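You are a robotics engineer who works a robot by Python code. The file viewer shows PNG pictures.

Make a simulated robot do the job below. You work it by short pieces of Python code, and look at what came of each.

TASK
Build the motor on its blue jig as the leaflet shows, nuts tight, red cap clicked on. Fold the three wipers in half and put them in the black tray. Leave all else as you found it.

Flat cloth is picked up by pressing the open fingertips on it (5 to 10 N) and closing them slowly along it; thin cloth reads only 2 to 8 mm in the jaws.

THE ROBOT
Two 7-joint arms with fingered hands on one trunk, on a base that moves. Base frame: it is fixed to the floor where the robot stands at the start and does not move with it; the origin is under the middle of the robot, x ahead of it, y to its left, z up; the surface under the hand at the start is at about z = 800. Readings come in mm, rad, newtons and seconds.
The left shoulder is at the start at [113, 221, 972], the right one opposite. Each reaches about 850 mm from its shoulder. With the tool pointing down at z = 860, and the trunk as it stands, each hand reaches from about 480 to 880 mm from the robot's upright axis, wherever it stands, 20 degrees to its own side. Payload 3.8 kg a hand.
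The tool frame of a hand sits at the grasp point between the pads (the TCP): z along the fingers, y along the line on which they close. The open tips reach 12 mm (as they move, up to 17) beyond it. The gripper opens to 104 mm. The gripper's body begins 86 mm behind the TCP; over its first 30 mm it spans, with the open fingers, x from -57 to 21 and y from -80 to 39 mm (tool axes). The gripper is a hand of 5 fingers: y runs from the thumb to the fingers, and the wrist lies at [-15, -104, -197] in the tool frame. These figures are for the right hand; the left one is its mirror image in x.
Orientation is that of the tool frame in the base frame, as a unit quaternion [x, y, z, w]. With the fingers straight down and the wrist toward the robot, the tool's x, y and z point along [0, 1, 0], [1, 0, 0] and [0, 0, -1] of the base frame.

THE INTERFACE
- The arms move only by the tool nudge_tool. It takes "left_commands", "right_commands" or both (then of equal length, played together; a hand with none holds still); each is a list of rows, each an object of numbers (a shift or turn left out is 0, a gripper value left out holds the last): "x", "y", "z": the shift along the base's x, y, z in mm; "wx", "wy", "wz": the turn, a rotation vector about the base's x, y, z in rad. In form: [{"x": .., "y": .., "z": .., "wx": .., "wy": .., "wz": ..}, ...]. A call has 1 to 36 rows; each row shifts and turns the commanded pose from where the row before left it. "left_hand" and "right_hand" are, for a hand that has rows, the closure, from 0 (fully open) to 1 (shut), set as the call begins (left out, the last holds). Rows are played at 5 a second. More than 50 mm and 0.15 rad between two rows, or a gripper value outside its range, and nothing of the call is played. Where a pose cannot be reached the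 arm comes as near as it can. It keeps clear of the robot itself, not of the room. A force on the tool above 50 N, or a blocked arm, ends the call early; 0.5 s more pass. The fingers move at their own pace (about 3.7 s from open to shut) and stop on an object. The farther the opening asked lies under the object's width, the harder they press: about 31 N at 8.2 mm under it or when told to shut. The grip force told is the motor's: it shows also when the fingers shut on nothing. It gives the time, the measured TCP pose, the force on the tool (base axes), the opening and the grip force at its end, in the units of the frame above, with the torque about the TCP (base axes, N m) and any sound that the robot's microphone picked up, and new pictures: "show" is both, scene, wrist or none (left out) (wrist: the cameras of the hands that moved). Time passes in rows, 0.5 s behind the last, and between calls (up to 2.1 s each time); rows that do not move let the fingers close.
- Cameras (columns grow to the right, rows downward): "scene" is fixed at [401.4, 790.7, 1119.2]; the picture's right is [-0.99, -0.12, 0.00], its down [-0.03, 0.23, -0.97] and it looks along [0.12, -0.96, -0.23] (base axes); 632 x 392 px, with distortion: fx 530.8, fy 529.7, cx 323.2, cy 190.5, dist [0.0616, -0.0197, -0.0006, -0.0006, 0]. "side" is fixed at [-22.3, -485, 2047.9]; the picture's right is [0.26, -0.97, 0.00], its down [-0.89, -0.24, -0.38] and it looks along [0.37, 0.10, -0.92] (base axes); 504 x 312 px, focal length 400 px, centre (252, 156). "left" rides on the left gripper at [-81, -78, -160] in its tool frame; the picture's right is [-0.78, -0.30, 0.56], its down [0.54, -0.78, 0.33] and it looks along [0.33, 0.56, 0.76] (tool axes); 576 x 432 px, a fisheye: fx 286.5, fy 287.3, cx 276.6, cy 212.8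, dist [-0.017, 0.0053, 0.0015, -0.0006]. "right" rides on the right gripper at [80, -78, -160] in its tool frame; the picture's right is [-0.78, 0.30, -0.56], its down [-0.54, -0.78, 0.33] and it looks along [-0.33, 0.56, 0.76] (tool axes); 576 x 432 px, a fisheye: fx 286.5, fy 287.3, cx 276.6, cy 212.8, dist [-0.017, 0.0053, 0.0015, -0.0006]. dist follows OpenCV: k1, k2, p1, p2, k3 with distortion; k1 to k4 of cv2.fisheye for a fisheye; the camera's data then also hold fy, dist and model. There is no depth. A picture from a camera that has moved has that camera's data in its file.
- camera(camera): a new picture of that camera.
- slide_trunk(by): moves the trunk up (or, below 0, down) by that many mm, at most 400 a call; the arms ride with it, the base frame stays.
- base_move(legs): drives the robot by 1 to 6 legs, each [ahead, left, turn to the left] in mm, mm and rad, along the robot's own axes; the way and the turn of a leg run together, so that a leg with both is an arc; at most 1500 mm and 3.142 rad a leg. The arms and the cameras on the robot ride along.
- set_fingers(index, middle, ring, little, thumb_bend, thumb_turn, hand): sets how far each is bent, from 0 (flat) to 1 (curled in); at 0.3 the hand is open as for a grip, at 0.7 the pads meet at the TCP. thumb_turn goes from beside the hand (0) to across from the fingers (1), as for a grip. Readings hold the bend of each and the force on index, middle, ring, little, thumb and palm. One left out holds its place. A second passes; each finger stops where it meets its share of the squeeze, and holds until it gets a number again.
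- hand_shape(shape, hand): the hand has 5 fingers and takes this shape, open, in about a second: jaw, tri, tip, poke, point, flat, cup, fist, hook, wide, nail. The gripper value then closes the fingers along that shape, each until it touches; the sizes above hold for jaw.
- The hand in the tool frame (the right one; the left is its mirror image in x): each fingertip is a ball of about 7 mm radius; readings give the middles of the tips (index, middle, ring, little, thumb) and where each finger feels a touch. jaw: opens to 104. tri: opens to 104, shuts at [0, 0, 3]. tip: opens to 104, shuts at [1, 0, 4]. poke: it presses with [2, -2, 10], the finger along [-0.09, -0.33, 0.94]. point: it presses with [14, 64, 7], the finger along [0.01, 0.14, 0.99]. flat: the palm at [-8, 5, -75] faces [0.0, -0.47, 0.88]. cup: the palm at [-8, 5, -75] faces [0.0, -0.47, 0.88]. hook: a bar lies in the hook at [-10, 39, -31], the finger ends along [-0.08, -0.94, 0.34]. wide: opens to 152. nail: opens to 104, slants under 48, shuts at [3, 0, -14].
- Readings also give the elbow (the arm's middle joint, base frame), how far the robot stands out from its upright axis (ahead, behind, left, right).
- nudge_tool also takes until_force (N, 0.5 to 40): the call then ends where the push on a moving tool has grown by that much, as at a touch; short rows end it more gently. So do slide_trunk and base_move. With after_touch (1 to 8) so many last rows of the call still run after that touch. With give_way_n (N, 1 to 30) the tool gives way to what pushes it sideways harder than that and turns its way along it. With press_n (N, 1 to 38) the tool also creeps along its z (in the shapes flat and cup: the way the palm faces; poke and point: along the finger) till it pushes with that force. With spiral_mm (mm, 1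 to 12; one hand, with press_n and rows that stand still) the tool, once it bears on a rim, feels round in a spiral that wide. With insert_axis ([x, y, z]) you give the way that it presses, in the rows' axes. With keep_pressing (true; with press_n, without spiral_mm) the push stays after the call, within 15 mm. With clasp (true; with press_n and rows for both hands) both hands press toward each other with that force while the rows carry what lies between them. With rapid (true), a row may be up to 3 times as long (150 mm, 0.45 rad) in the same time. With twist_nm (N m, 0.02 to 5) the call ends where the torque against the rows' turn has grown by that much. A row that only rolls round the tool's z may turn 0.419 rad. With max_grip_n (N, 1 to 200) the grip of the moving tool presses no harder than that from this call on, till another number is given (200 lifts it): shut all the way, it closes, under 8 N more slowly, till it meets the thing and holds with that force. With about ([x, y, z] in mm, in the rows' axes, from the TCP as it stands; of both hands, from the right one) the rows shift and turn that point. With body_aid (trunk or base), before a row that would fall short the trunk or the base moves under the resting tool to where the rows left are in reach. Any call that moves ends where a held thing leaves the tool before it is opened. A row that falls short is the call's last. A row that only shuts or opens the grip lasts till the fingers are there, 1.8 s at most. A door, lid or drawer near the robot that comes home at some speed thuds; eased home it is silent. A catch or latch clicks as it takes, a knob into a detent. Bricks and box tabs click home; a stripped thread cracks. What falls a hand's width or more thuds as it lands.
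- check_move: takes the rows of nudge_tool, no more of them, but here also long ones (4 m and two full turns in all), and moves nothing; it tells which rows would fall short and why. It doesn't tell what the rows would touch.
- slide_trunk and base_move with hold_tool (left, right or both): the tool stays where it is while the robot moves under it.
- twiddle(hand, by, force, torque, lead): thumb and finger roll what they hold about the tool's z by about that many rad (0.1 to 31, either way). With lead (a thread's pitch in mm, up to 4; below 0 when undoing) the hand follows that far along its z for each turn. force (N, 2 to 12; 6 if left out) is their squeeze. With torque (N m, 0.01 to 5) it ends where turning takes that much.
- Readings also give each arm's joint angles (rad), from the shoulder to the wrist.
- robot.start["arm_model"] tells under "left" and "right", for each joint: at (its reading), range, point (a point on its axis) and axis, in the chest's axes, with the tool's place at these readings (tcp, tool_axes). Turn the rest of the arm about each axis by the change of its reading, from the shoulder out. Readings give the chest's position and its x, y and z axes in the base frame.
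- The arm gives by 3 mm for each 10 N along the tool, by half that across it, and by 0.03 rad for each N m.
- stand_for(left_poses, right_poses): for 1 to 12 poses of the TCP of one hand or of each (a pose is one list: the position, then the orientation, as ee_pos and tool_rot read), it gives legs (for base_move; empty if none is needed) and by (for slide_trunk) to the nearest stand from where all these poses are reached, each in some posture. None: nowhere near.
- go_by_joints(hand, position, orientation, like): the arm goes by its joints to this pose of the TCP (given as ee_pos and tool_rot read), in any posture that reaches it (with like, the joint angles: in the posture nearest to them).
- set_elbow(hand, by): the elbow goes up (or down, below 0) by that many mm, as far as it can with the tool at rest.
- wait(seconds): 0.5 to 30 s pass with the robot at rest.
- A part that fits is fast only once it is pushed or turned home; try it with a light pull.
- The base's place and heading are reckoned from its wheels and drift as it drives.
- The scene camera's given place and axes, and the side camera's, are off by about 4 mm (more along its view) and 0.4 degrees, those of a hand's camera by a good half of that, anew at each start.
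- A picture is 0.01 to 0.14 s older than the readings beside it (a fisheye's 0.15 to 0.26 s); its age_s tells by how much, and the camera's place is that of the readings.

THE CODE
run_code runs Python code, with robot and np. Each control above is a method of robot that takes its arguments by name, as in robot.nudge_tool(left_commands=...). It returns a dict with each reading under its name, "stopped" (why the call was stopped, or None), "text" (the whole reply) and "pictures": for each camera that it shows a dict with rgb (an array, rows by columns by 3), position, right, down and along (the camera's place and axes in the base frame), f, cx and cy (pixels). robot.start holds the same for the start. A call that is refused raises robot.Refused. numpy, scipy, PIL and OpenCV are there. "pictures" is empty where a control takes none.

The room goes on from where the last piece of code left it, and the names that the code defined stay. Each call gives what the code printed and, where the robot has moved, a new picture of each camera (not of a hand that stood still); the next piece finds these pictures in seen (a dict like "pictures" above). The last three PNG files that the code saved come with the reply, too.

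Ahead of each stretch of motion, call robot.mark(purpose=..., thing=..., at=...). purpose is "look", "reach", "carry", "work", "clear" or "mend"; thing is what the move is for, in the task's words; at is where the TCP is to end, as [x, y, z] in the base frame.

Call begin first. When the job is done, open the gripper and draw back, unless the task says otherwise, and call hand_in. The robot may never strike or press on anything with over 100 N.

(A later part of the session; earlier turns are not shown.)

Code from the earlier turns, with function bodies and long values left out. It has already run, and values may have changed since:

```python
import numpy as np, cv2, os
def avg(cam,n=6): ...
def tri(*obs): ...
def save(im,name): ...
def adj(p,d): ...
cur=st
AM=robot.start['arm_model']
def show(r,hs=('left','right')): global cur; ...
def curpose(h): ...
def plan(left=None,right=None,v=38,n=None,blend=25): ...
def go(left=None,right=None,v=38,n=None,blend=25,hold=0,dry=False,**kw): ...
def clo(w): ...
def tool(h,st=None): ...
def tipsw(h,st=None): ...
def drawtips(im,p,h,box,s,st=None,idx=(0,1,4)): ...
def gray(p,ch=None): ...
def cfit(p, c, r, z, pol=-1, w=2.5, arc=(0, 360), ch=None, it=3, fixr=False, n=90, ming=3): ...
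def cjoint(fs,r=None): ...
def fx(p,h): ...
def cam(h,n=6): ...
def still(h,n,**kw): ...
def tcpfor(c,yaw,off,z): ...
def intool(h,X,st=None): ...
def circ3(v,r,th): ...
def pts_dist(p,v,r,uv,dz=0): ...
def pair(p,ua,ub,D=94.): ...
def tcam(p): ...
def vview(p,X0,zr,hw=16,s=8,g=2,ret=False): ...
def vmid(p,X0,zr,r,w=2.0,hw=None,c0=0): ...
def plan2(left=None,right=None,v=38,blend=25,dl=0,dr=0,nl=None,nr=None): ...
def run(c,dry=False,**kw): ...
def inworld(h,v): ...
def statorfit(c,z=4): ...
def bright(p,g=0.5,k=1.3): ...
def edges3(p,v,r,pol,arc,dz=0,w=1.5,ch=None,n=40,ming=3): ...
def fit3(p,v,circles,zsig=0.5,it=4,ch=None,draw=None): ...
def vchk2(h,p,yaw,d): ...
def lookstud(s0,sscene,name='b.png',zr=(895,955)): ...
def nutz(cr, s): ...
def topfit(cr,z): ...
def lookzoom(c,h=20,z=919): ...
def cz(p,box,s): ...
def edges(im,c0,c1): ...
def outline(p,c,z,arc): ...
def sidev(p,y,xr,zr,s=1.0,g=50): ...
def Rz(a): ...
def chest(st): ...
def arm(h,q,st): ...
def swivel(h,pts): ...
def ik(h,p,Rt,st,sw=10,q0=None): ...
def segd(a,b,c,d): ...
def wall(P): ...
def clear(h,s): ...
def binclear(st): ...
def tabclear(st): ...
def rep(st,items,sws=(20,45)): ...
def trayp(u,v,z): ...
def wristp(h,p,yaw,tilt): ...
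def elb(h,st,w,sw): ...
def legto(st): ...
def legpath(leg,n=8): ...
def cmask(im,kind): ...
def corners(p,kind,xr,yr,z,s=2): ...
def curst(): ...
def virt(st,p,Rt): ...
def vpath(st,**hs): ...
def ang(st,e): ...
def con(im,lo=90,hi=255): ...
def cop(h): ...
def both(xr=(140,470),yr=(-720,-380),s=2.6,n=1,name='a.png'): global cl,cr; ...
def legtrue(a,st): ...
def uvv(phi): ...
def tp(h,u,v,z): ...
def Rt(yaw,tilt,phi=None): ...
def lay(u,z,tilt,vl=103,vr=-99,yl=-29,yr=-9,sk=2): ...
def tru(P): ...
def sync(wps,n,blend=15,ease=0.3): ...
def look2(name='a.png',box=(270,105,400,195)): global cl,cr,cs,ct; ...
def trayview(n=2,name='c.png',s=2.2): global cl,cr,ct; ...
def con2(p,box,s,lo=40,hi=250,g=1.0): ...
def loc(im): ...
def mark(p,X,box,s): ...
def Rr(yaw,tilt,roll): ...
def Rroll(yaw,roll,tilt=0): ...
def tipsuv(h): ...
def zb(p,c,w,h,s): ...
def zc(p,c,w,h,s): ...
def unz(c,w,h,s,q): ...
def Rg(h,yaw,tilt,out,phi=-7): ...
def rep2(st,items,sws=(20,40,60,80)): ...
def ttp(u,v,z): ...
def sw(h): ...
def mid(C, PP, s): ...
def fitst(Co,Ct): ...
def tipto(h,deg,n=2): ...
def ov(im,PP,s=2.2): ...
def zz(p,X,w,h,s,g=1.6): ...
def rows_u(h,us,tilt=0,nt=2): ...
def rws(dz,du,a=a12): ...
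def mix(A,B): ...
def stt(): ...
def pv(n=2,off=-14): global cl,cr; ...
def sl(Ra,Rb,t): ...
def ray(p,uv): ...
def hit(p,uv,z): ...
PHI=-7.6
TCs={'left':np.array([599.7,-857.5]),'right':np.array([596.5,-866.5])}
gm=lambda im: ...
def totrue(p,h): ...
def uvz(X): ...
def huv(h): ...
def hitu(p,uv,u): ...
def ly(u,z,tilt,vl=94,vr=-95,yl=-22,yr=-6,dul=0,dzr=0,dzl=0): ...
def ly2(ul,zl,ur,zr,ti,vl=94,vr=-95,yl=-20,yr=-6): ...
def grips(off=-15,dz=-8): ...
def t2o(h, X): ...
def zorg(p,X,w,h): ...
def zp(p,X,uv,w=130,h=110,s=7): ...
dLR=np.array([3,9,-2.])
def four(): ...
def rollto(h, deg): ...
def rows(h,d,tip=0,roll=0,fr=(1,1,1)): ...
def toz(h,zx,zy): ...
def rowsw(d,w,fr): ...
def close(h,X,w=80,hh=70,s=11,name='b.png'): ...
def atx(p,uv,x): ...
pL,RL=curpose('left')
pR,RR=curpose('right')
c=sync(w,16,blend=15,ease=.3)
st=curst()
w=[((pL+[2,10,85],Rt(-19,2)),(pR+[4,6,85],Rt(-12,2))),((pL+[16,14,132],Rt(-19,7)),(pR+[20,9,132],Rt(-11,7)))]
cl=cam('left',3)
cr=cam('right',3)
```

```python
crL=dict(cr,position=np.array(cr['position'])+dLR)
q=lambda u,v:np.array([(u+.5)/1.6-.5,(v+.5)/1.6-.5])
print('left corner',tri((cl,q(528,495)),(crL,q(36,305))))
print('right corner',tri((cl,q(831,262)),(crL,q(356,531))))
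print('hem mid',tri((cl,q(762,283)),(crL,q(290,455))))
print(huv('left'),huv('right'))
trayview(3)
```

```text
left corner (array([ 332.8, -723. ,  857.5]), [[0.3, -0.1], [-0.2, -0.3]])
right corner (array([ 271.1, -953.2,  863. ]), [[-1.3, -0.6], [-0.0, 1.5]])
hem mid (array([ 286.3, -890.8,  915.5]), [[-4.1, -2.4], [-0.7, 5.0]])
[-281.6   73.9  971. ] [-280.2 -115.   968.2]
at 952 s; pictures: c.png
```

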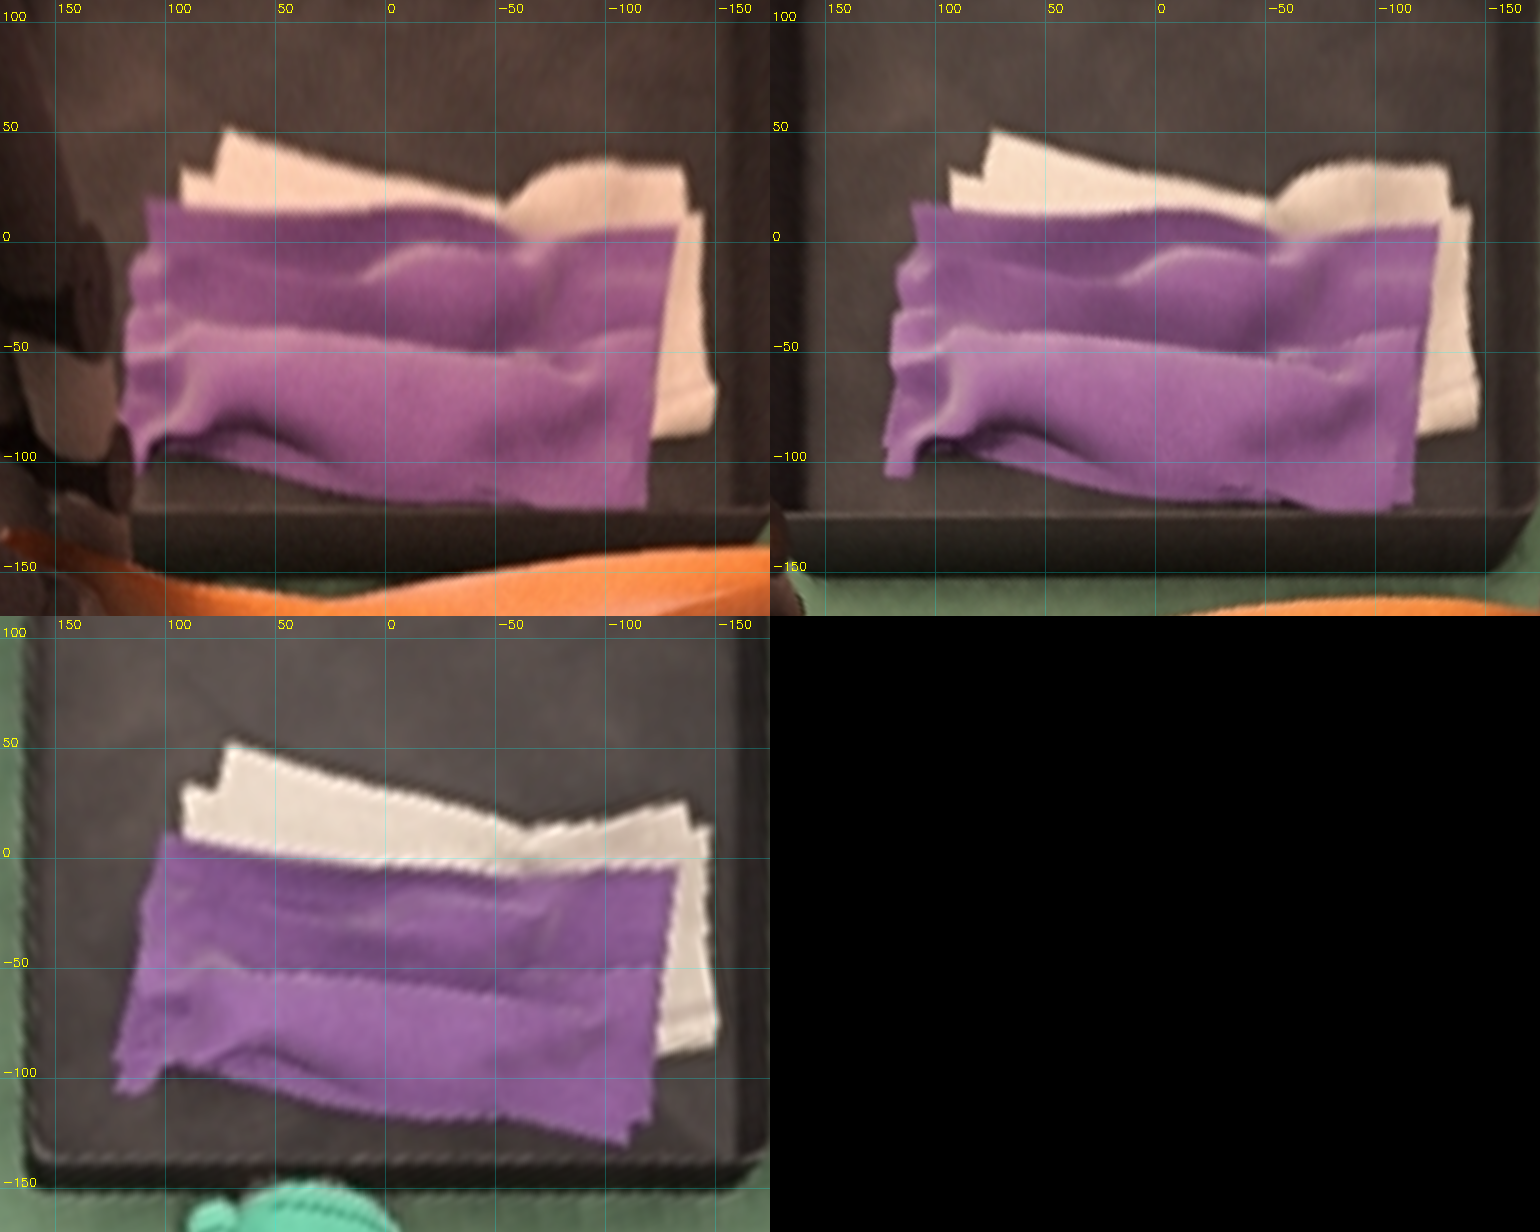

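```python
st=curst(); print(st,tabclear(st),binclear(st)); print(cur['chest position'],cur['trunk travel left (down, up)'])
def one(pose):
    c={}
    for h,(p_,R_) in zip(('left','right'),pose):
        p0,R0=curpose(h); d=np.array(p_)-p0; wv=(R_*R0.inv()).as_rotvec()
        c[h+'_commands']=[dict(zip(('x','y','z','wx','wy','wz'),map(float,np.r_[d,wv]/12)))]*12
    return c
for u,z,ti in((50,930,45),(80,930,45),(80,930,58),(110,930,50)):
    tx=robot.check_move(**one(ly(u,z,ti,vl=97,vr=-92,yl=-22,yr=-8)))['text']
    print(u,z,ti,[l for l in tx.split('\n') if 'fingertips' not in l]); print()
for ti in (35,45,55):
  for u in (30,60,90,120):
    P=ly(u,930,ti,vl=97,vr=-92,yl=-22,yr=-8); print(ti,u,[(int(s['err']),int(s['d'])) for s in (ik(h,P[k][0],P[k][1],st,10) for k,h in enumerate(('left','right')))])
```

```text
(-75.5, -361.8, np.float64(-23.376678041337588)) 46.945456620000016 64.22538938690036
[-8.4, -390.4, 988.2] [-78.0, 378.0]
50 930 45 ['every row is in reach']

80 930 45 ['left hand would fall short: row 12 (row 12: joint 2 at its end (1 is at the shoulder); short by 10.0 mm and 0.017 rad; the last pose is in reach with the trunk moved by -50.0 mm; with body_aid the robot looks for a place from which the rows are in reach)']

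80 930 58 ['every row is in reach']

110 930 50 ['left hand would fall short: row 11, 12 (row 11: joint 2 at its end (1 is at the shoulder); short by 8.0 mm and 0.017 rad; no clear posture reaches the last pose from here; it does with the base 100.0 mm ahead and 0.0 to the left; with body_aid the robot looks for a place from which the rows are in reach)', 'right hand would fall short: row 12 (row 12: the arm is stretched; short by 22.0 mm and 0.035 rad; the last pose is in reach with the trunk moved by -50.0 mm; with body_aid the robot looks for a place from which the rows are in reach)']

35 30 [(0, 607), (0, 588)]
35 60 [(4, 621), (0, 614)]
35 90 [(20, 622), (15, 622)]
35 120 [(38, 622), (37, 622)]
45 30 [(0, 594), (0, 572)]
45 60 [(0, 614), (0, 599)]
45 90 [(10, 622), (2, 622)]
45 120 [(28, 622), (25, 622)]
55 30 [(0, 587), (0, 565)]
55 60 [(0, 607), (1, 591)]
55 90 [(5, 621), (2, 617)]
55 120 [(23, 622), (20, 622)]
at 952 s; pictures: scene, side
```

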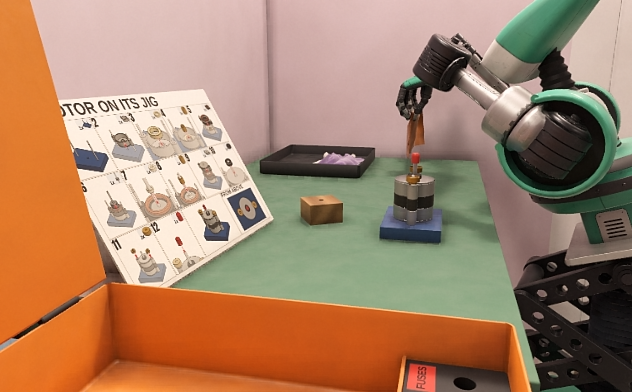

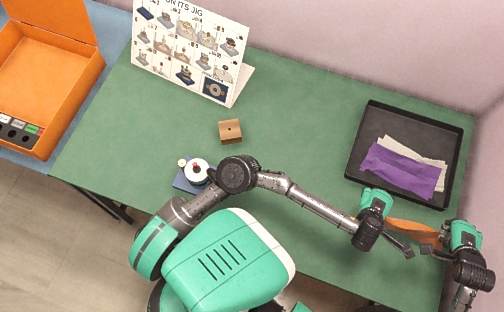

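```python
kw=dict(vl=97,vr=-93,yl=-22,yr=-8,dzr=-3)
W=[ly(-150,984,22,vl=90,vr=-100,yl=-21,yr=-9),ly(42,980,46,**kw),ly(72,950,54,**kw),ly(73,922,54,**kw)]
D=[ly(64,904,52,**kw),ly(42,885,46,**kw),ly(10,868,38,**kw),ly(-28,854,30,**kw)]
c1=sync(W,24,blend=25,ease=.28); run(c1,dry=True)
c2=sync(W+D,36,blend=15,ease=.2); run(c2,dry=True)
for P in W+D:
    o=[]
    for k,h in enumerate(('left','right')):
        s=ik(h,P[k][0],P[k][1],st,sw(h)); o.append((int(s['err']),int(s['d']),s['pts'][3].round().tolist(),s['pts'][5].round().tolist(),clear(h,s)))
    print(o)
print(sw('left'),sw('right'),cur['left_elbow'],cur['right_elbow'])
```

```text
CHECK 24 every row is in reach
left fingertips at the last pose, as now bent (base frame): [[691.0, -780.0, 924.0], [693.0, -764.0, 927.0], [692.0, -746.0, 931.0], [687.0, -733.0, 942.0], [683.0, -771.0, 915.0]]
right fingertips at the last pose, as now bent (base frame): [[667.0, -963.0, 928.0], [660.0, -980.0, 925.0], [653.0, -995.0, 926.0], [644.0, -1007.0, 935.0], [656.0, -965.0, 916.0]]
CHECK 36 every row is in reach
left fingertips at the last pose, as now bent (base frame): [[591.0, -766.0, 854.0], [594.0, -750.0, 856.0], [595.0, -733.0, 861.0], [595.0, -721.0, 874.0], [579.0, -757.0, 849.0]]
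right fingertips at the last pose, as now bent (base frame): [[569.0, -949.0, 855.0], [560.0, -966.0, 854.0], [554.0, -981.0, 857.0], [549.0, -994.0, 868.0], [553.0, -951.0, 849.0]]
[(0, 545, [322.0, -361.0, 1103.0], [305.0, -688.0, 1130.0], {'up-mot': 117, 'elb-mot': 122, 'fore-mot': 167}), (0, 486, [4.0, -893.0, 931.0], [263.0, -935.0, 1130.0], {'elbow-wall': 24, 'wrist-wall': 27, 'hand-wall': 33})]
[(0, 605, [325.0, -396.0, 1036.0], [452.0, -699.0, 1047.0], {'up-mot': 109, 'elb-mot': 112, 'fore-mot': 157}), (0, 586, [117.0, -841.0, 940.0], [411.0, -950.0, 1041.0], {'elbow-wall': 87, 'wrist-wall': 26, 'hand-wall': 35})]
[(0, 616, [316.0, -414.0, 997.0], [474.0, -702.0, 987.0], {'up-mot': 114, 'elb-mot': 118, 'fore-mot': 163}), (0, 603, [137.0, -822.0, 928.0], [435.0, -953.0, 980.0], {'elbow-wall': 108, 'wrist-wall': 25, 'hand-wall': 34})]
[(0, 616, [315.0, -416.0, 983.0], [475.0, -702.0, 959.0], {'up-mot': 113, 'elb-mot': 117, 'fore-mot': 162}), (0, 604, [137.0, -820.0, 916.0], [436.0, -953.0, 952.0], {'elbow-wall': 110, 'wrist-wall': 25, 'hand-wall': 34})]
[(0, 612, [323.0, -408.0, 984.0], [468.0, -701.0, 949.0], {'up-mot': 107, 'elb-mot': 108, 'fore-mot': 153}), (0, 597, [126.0, -826.0, 904.0], [428.0, -952.0, 942.0], {'elbow-wall': 103, 'wrist-wall': 26, 'hand-wall': 34})]
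[(0, 601, [334.0, -395.0, 995.0], [452.0, -699.0, 952.0], {'up-mot': 98, 'elb-mot': 97, 'fore-mot': 142}), (0, 582, [106.0, -838.0, 892.0], [411.0, -950.0, 946.0], {'elbow-wall': 89, 'wrist-wall': 26, 'hand-wall': 35})]
[(0, 587, [342.0, -383.0, 1009.0], [431.0, -696.0, 964.0], {'up-mot': 92, 'elb-mot': 89, 'fore-mot': 134}), (0, 563, [84.0, -850.0, 884.0], [390.0, -947.0, 958.0], {'elbow-wall': 75, 'wrist-wall': 27, 'hand-wall': 36})]
[(0, 572, [346.0, -373.0, 1023.0], [409.0, -693.0, 976.0], {'up-mot': 89, 'elb-mot': 85, 'fore-mot': 130}), (0, 543, [63.0, -859.0, 878.0], [367.0, -944.0, 971.0], {'elbow-wall': 63, 'wrist-wall': 28, 'hand-wall': 37})]
24.0 -37.5 [295.0, -378.9, 1118.9] [-64.1, -899.1, 932.1]
at 952 s; pictures: scene, side
```

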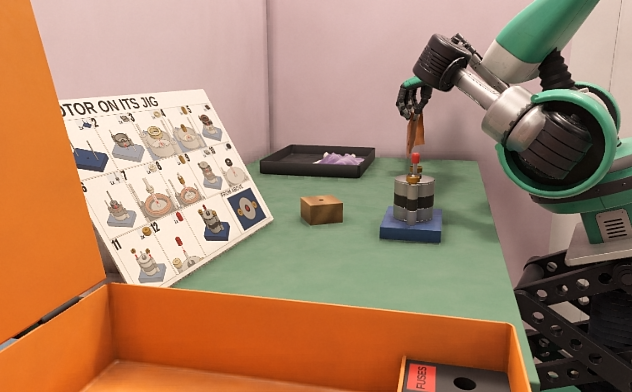

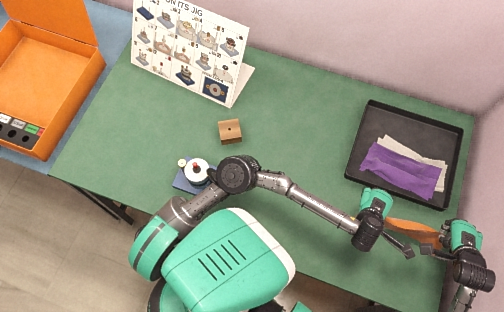

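```python
robot.mark(purpose='carry',thing='orange wiper',at=list(W[-1][1][0]))
run(c1); print(huv('left'),huv('right'),cur['left_elbow'],cur['right_elbow'],sw('left'),sw('right')); stt()
cl=cam('left',3); cr=cam('right',3)
save(np.hstack([cv2.resize(gm(cl['rgb']),None,fx=1.6,fy=1.6,interpolation=cv2.INTER_CUBIC),cv2.resize(gm(cr['rgb']),None,fx=1.6,fy=1.6,interpolation=cv2.INTER_CUBIC)]),'a.png')
save(cv2.resize(avg('scene',4)['rgb'][80:200,240:420],None,fx=7,fy=7,interpolation=cv2.INTER_CUBIC),'c.png')
```

```text
t 957.4 stopped: None
left [ 685.  -770.7  921.1] yaw -31.7 z [ 0.802 -0.11  -0.587] F [0.2, -0.1, -0.6] M [-0.03, -0.04, -0.06] w 0.5 g 0.1 [0.0, 0.1, 0.0, 0.0, 0.0, 0.1]
right [ 656.9 -967.8  921.7] yaw -7.7 z [ 0.806 -0.105 -0.582] F [0.7, 0.5, -0.3] M [-0.01, -0.03, -0.06] w 1.1 g 0.1 [0.1, 0.0, 0.1, 0.0, 0.1, 0.0]
  | left joints allow a turn about the tool's z of: [0.873, 0.0]
  | right joints allow a turn about the tool's z of: [0.0, 0.0]
[ 73.1  97.3 921.1] [ 73.3 -92.4 919.7] [315.1, -414.2, 970.1] [154.0, -792.0, 896.2] 4.0 -67.2
left [0.7, 0.71, 0.72, 0.72, 0.69, 1.0] [[-6.2, 8.4, 4.2], [10.4, 5.9, 2.6], [-2.6, -6.9, 1.7]] (array([-177., -126.]), array([ 0. , -0.2, -0.1])) [[691.1, -779.7, 924.0], [693.1, -763.1, 926.3], [682.0, -771.1, 914.2]]
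right [0.67, 0.71, 0.72, 0.72, 0.71, 1.0] [[7.0, 10.5, 4.4], [-11.1, 4.8, 2.1], [3.1, -4.1, 3.0]] (array([-22.4, -10. ]), array([ 0.9,  0.4, -0.5])) [[667.4, -962.1, 927.7], [659.9, -979.4, 924.4], [657.4, -964.7, 916.6]]
at 958 s; pictures: scene, right, left, side, a.png, c.png
```

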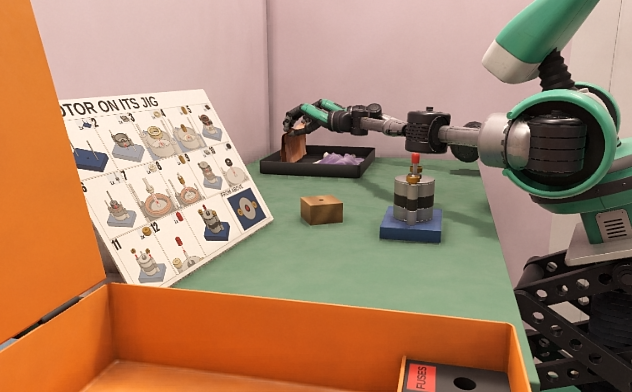

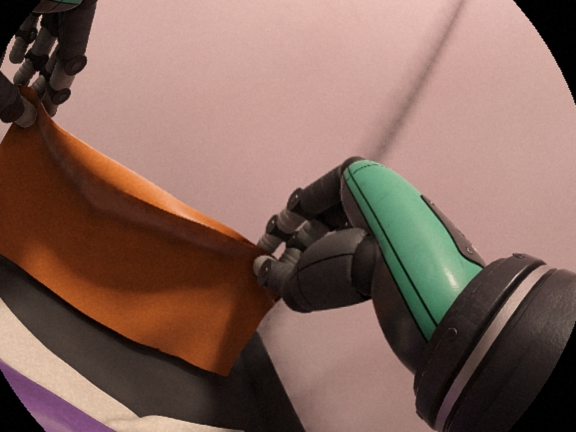

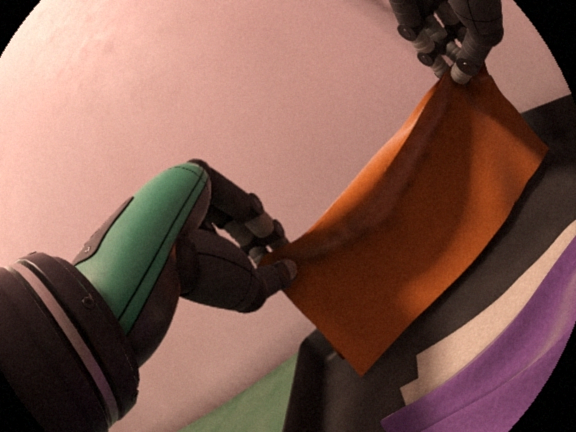

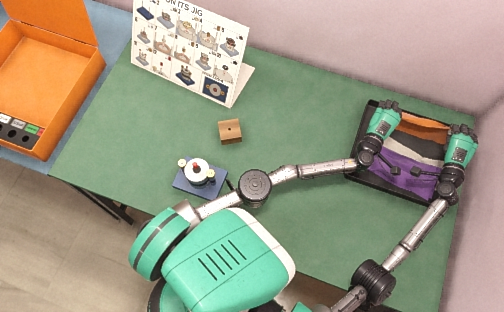

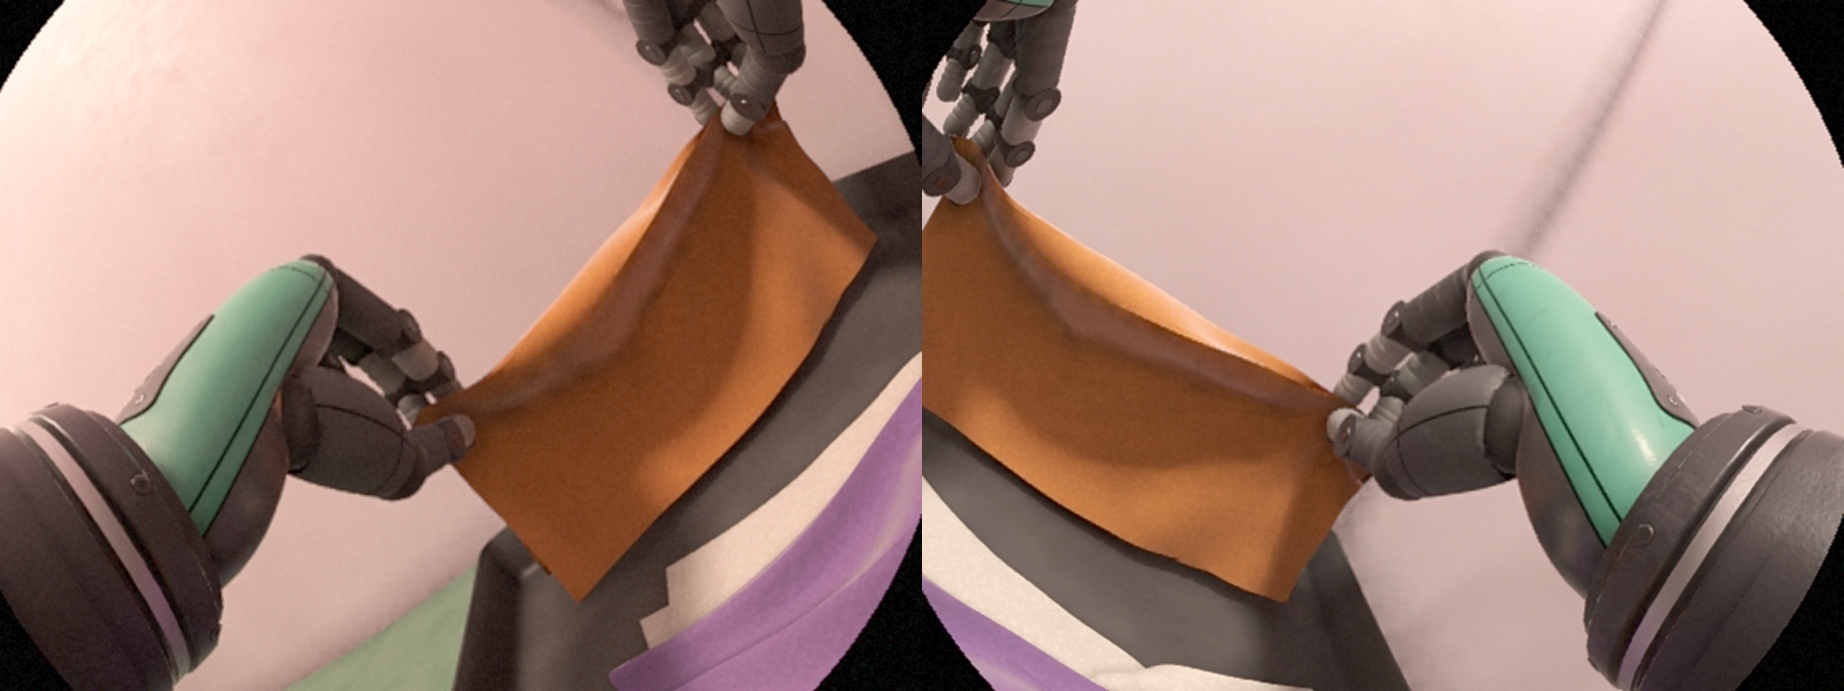

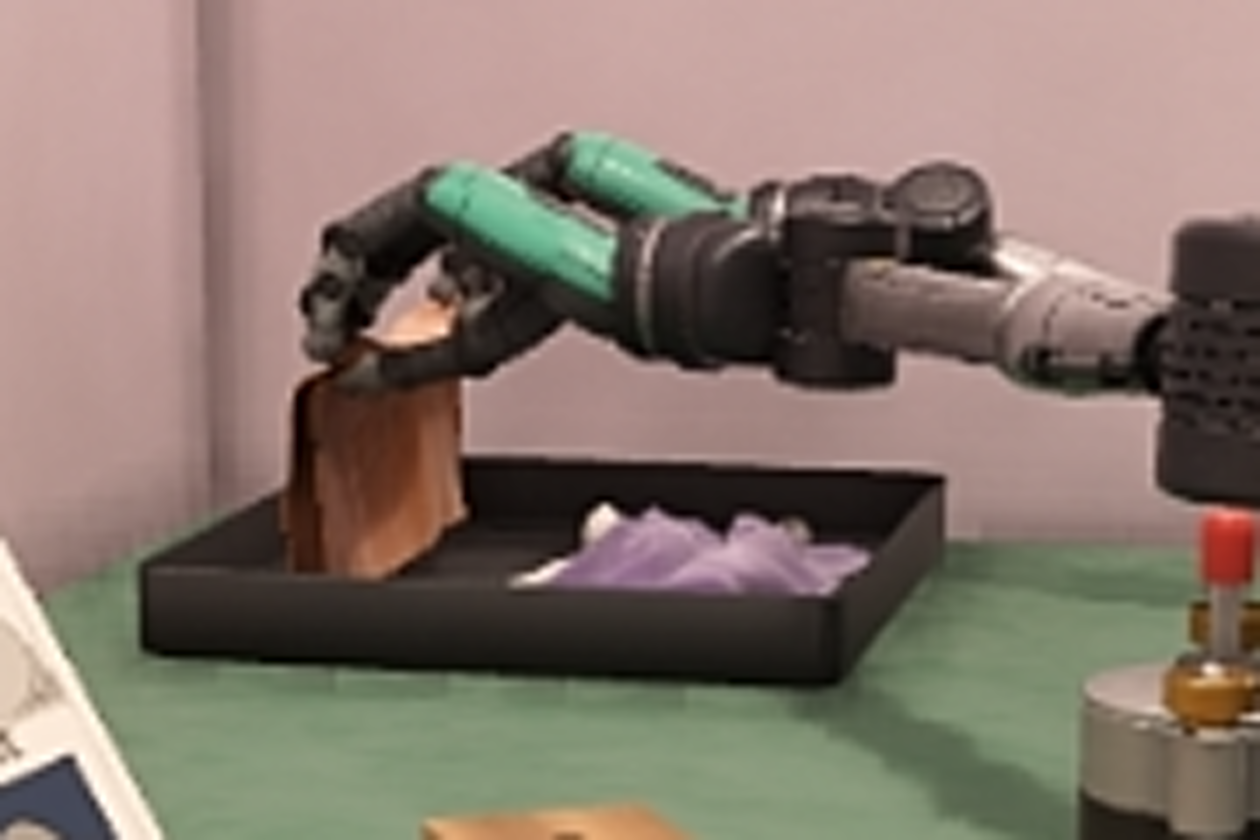

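```python
crL=dict(cr,position=np.array(cr['position'])+dLR)
a_,b_=uvv(PHI)
def U(X): d=np.array(X[:2])-TCs['left']; return np.array([d@a_,d@b_,X[2]]).round(1)
X,e=tri((cl,q(878,238)),(crL,q(1284-922,601))); print('right corner',U(X),e)
X,e=tri((cl,q(824,327)),(crL,q(1176-922,558))); print('notch',U(X),e)
for uv in((580,600),(640,535),(700,475),(760,415),(810,350),(850,285),(878,238)): print(uv,[U(hit(cl,q(*uv),z)).tolist() for z in(807,813,820)])
for uv in((5,412),(60,455),(120,495),(190,535),(254,558),(310,585),(362,601)): print('R',uv,[U(hit(crL,q(*uv),z)).tolist() for z in(807,813,820)])
for s_ in(-67,-50,-30,-10):
    print(s_,[(lambda s:(s['pts'][3].round().tolist(),clear('right',s)['elbow-wall']))(ik('right',P[1][0],P[1][1],st,s_)) for P in (W[-1],D[1],D[-1])])
trayview(2)
def big(p,x0,y0,w,h,s): return cv2.resize(gm(p['rgb'][y0:y0+h,x0:x0+w]),None,fx=s,fy=s,interpolation=cv2.INTER_CUBIC)
save(np.hstack([big(cl,300,110,276,300,3),big(cr,0,132,300,300,3)]),'a.png')
```

```text
right corner [  65.7 -111.4  826.6] [[1.6, 0.2], [-0.3, -1.7]]
notch [ 77.5 -59.  817.3] [[2.1, 0.5], [-0.1, -2.4]]
(580, 600) [[79.5, 121.0, 807.0], [70.4, 117.1, 813.0], [60.0, 112.7, 820.0]]
(640, 535) [[93.0, 78.6, 807.0], [83.4, 76.8, 813.0], [72.2, 74.6, 820.0]]
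(700, 475) [[96.3, 36.1, 807.0], [86.6, 36.2, 813.0], [75.1, 36.5, 820.0]]
(760, 415) [[93.3, -6.8, 807.0], [83.7, -4.7, 813.0], [72.4, -2.1, 820.0]]
(810, 350) [[95.1, -51.5, 807.0], [85.5, -47.2, 813.0], [74.1, -42.3, 820.0]]
(850, 285) [[99.9, -99.9, 807.0], [89.9, -93.3, 813.0], [78.3, -85.7, 820.0]]
(878, 238) [[100.5, -139.3, 807.0], [90.6, -131.0, 813.0], [78.9, -121.1, 820.0]]
R (5, 412) [[78.6, 80.2, 807.0], [70.8, 76.2, 813.0], [61.8, 71.5, 820.0]]
R (60, 455) [[79.1, 44.3, 807.0], [71.4, 41.8, 813.0], [62.3, 38.9, 820.0]]
R (120, 495) [[80.1, 9.5, 807.0], [72.4, 8.5, 813.0], [63.3, 7.3, 820.0]]
R (190, 535) [[81.2, -28.7, 807.0], [73.4, -28.0, 813.0], [64.3, -27.3, 820.0]]
R (254, 558) [[88.7, -62.9, 807.0], [80.4, -60.8, 813.0], [70.9, -58.3, 820.0]]
R (310, 585) [[86.8, -95.1, 807.0], [78.8, -91.5, 813.0], [69.3, -87.4, 820.0]]
R (362, 601) [[90.5, -127.2, 807.0], [82.2, -122.4, 813.0], [72.6, -116.6, 820.0]]
-67 [([154.0, -794.0, 892.0], 137), ([131.0, -801.0, 858.0], 128), ([100.0, -811.0, 831.0], 115)]
-50 [([143.0, -810.0, 904.0], 120), ([115.0, -824.0, 875.0], 104), ([77.0, -841.0, 855.0], 83)]
-30 [([134.0, -824.0, 924.0], 105), ([102.0, -844.0, 904.0], 82), ([56.0, -868.0, 895.0], 54)]
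-10 [([130.0, -832.0, 947.0], 97), ([96.0, -856.0, 940.0], 70), ([45.0, -882.0, 945.0], 39)]
at 958 s; pictures: c.png, a.png
```

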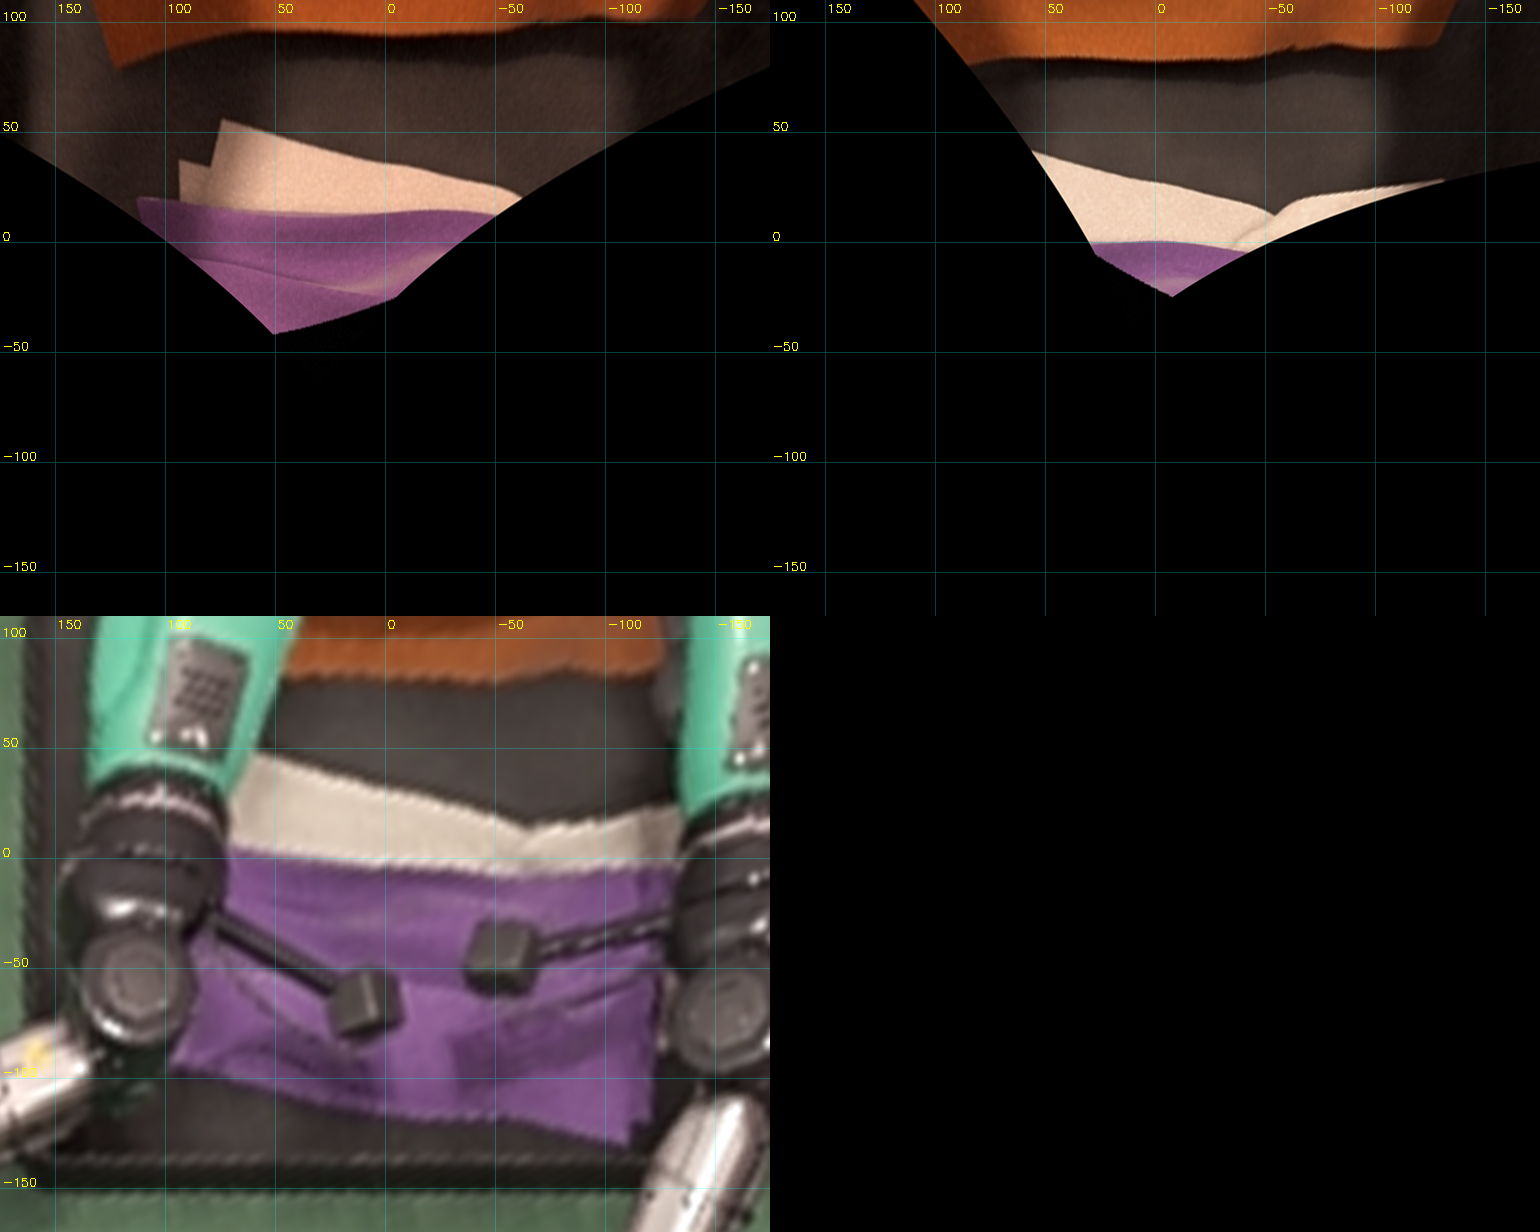

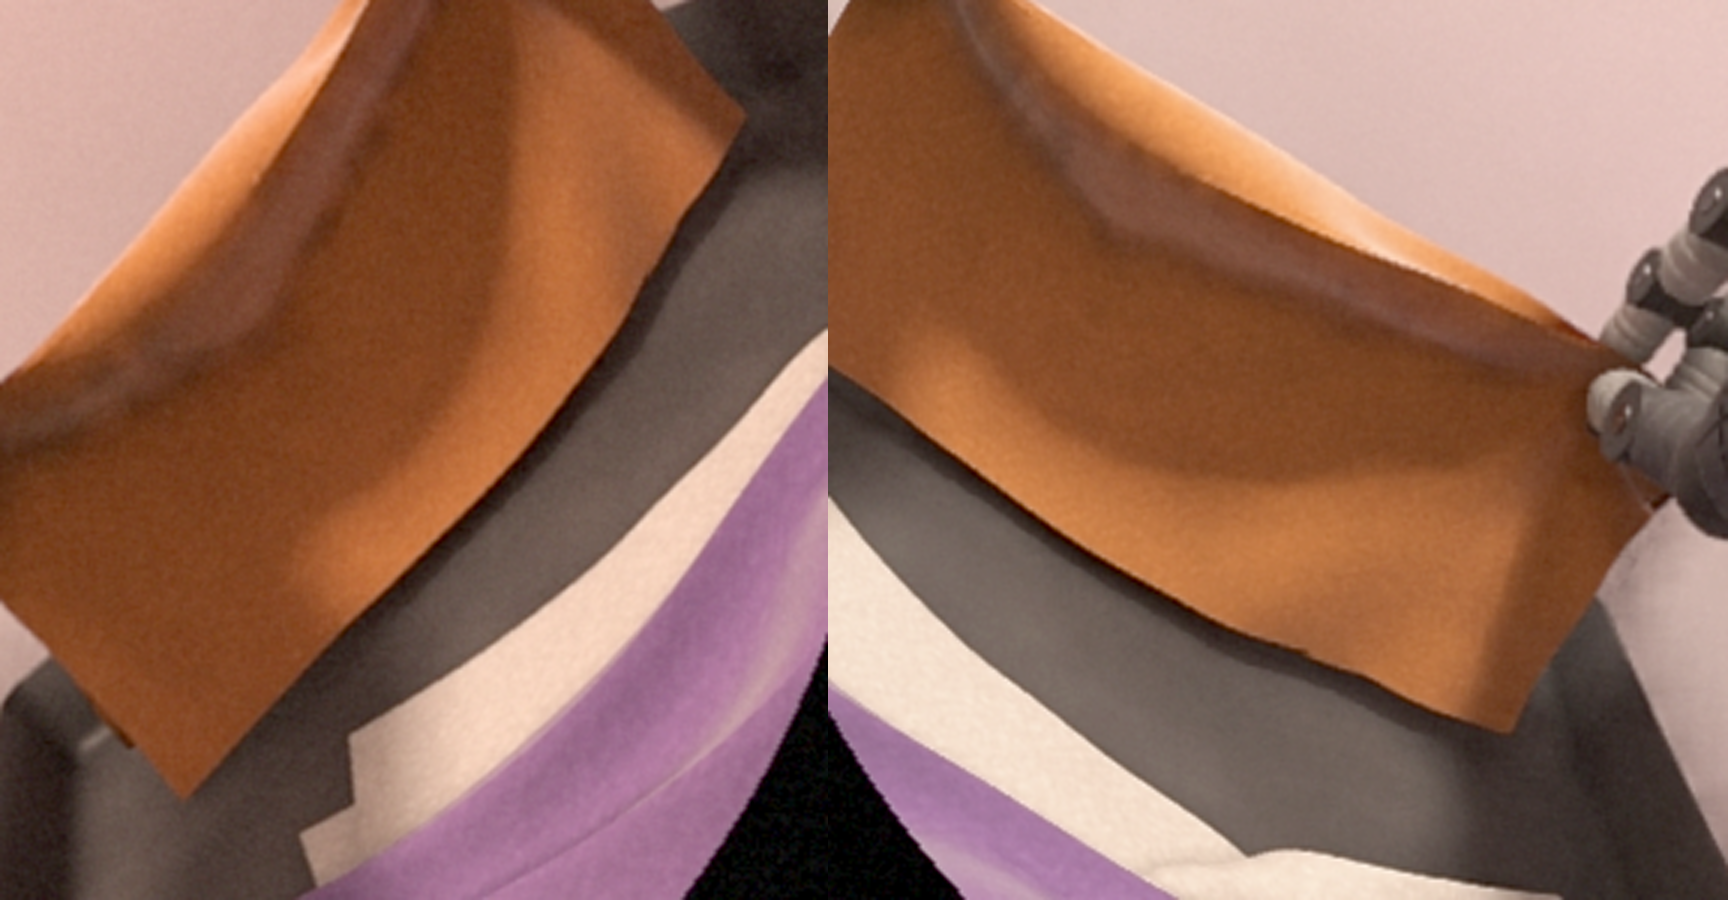

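```python
print(cur['right_joint angles'],np.round(AM['right']['range'],2).tolist())
for P in (W[-1],D[1],D[-1]):
    for s_ in(-67,-40,-15,10):
        s=ik('right',P[1][0],P[1][1],st,s_); print(s_,int(s['sw']),int(s['err']),s['q'].round(2),s['pts'][3].round())
    print()
```

```text
[1.559, 0.326, -0.298, 0.672, 1.428, -0.417, -0.965] [[-1.15, 2.97], [-0.4, 2.57], [-2.57, 2.57], [0.03, 2.51], [-2.86, 2.86], [-2.01, 2.01], [-3.0, 3.0]]
-67 -66 0 [ 1.56  0.33 -0.3   0.68  1.38 -0.42 -0.91] [ 154. -794.  892.]
-40 -39 0 [ 1.66  0.47 -0.78  0.68  1.85 -0.27 -0.93] [ 138. -818.  913.]
-15 -15 0 [ 1.81  0.55 -1.26  0.68  2.67 -0.16 -1.34] [ 130. -831.  942.]
10 -10 1 [ 1.84  0.56 -1.35  0.69  2.81 -0.15 -1.41] [ 129. -833.  949.]

-67 -66 0 [ 1.42  0.38 -0.25  0.91  1.04 -0.57 -0.57] [ 131. -801.  858.]
-40 -39 0 [ 1.54  0.57 -0.72  0.91  1.32 -0.38 -0.4 ] [ 108. -835.  888.]
-15 -14 0 [ 1.74  0.68 -1.23  0.91  1.68 -0.2  -0.36] [  97. -854.  931.]
10 7 0 [ 1.98  0.7  -1.73  0.91  2.81 -0.06 -1.14] [  97. -857.  974.]

-67 -66 0 [ 1.29  0.45 -0.16  1.22  0.78 -0.96 -0.29] [ 100. -811.  831.]
-40 -39 0 [ 1.41  0.71 -0.61  1.22  1.05 -0.76 -0.09] [  65. -856.  873.]
-15 -15 0 [ 1.7   0.87 -1.17  1.22  1.3  -0.54  0.06] [  46. -880.  932.]
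10 9 0 [ 2.12  0.89 -1.84  1.22  1.61 -0.31  0.12] [  45. -882.  997.]
at 958 s; pictures: none, as the robot has not moved
```

```python
robot.mark(purpose='carry',thing='orange wiper',at=list(D[-1][1][0]))
show(robot.set_elbow(hand='right',by=32),['right']); print(cur['right_elbow'],sw('right'),cur['right_joint angles'],huv('right'))
kw2=dict(vl=97,vr=-93,yl=-22,yr=-8,dzr=-4)
D=[ly(66,908,52,**kw2),ly(44,888,46,**kw2),ly(12,870,38,**kw2),ly(-24,856,31,**kw2)]
assert cur['right_elbow'][2]>915
run(sync(D[:2],7,blend=8,ease=.3)); print(huv('left'),huv('right'),cur['left_elbow'],cur['right_elbow'],sw('left'),sw('right'))
cl=cam('left',3); cr=cam('right',3)
save(np.hstack([cv2.resize(gm(cl['rgb']),None,fx=1.6,fy=1.6,interpolation=cv2.INTER_CUBIC),cv2.resize(gm(cr['rgb']),None,fx=1.6,fy=1.6,interpolation=cv2.INTER_CUBIC)]),'a.png')
save(cv2.resize(avg('scene',4)['rgb'][80:200,240:520],None,fx=6,fy=6,interpolation=cv2.INTER_CUBIC),'c.png')
```

```text
t 959.5 stopped: None
right [ 656.6 -968.9  921.4] yaw -7.8 z [ 0.802 -0.112 -0.587] F [0.6, 0.6, 0.1] M [-0.02, 0.01, -0.1] w 1.1 g 0.1 [0.1, 0.0, 0.0, 0.0, 0.0, 0.0]
[133.9, -822.0, 927.1] -30.5 [1.698, 0.506, -0.958, 0.674, 2.136, -0.225, -1.073] [ 73.1 -93.6 919.4]
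t 961.4 stopped: None
left [ 656.  -767.6  888.4] yaw -27.5 z [ 0.713 -0.097 -0.694] F [0.2, -0.3, -0.7] M [-0.02, -0.05, -0.01] w 0.5 g 0.0 [0.0, 0.0, 0.1, 0.0, 0.0, 0.0]
right [ 627.8 -964.2  886.1] yaw -8.3 z [ 0.716 -0.092 -0.692] F [0.4, 0.4, 0.2] M [-0.02, 0.03, -0.06] w 1.1 g 0.1 [0.0, 0.0, 0.0, 0.0, 0.0, 0.0]
  | left joints allow a turn about the tool's z of: [0.873, -0.175]
  | right joints allow a turn about the tool's z of: [0.0, 0.0]
[ 43.9  96.6 888.4] [ 43.9 -92.7 884.1] [334.9, -392.2, 964.9] [98.0, -854.1, 951.0] -0.7 -5.5
at 961 s; pictures: scene, right, left, side, a.png, c.png
```

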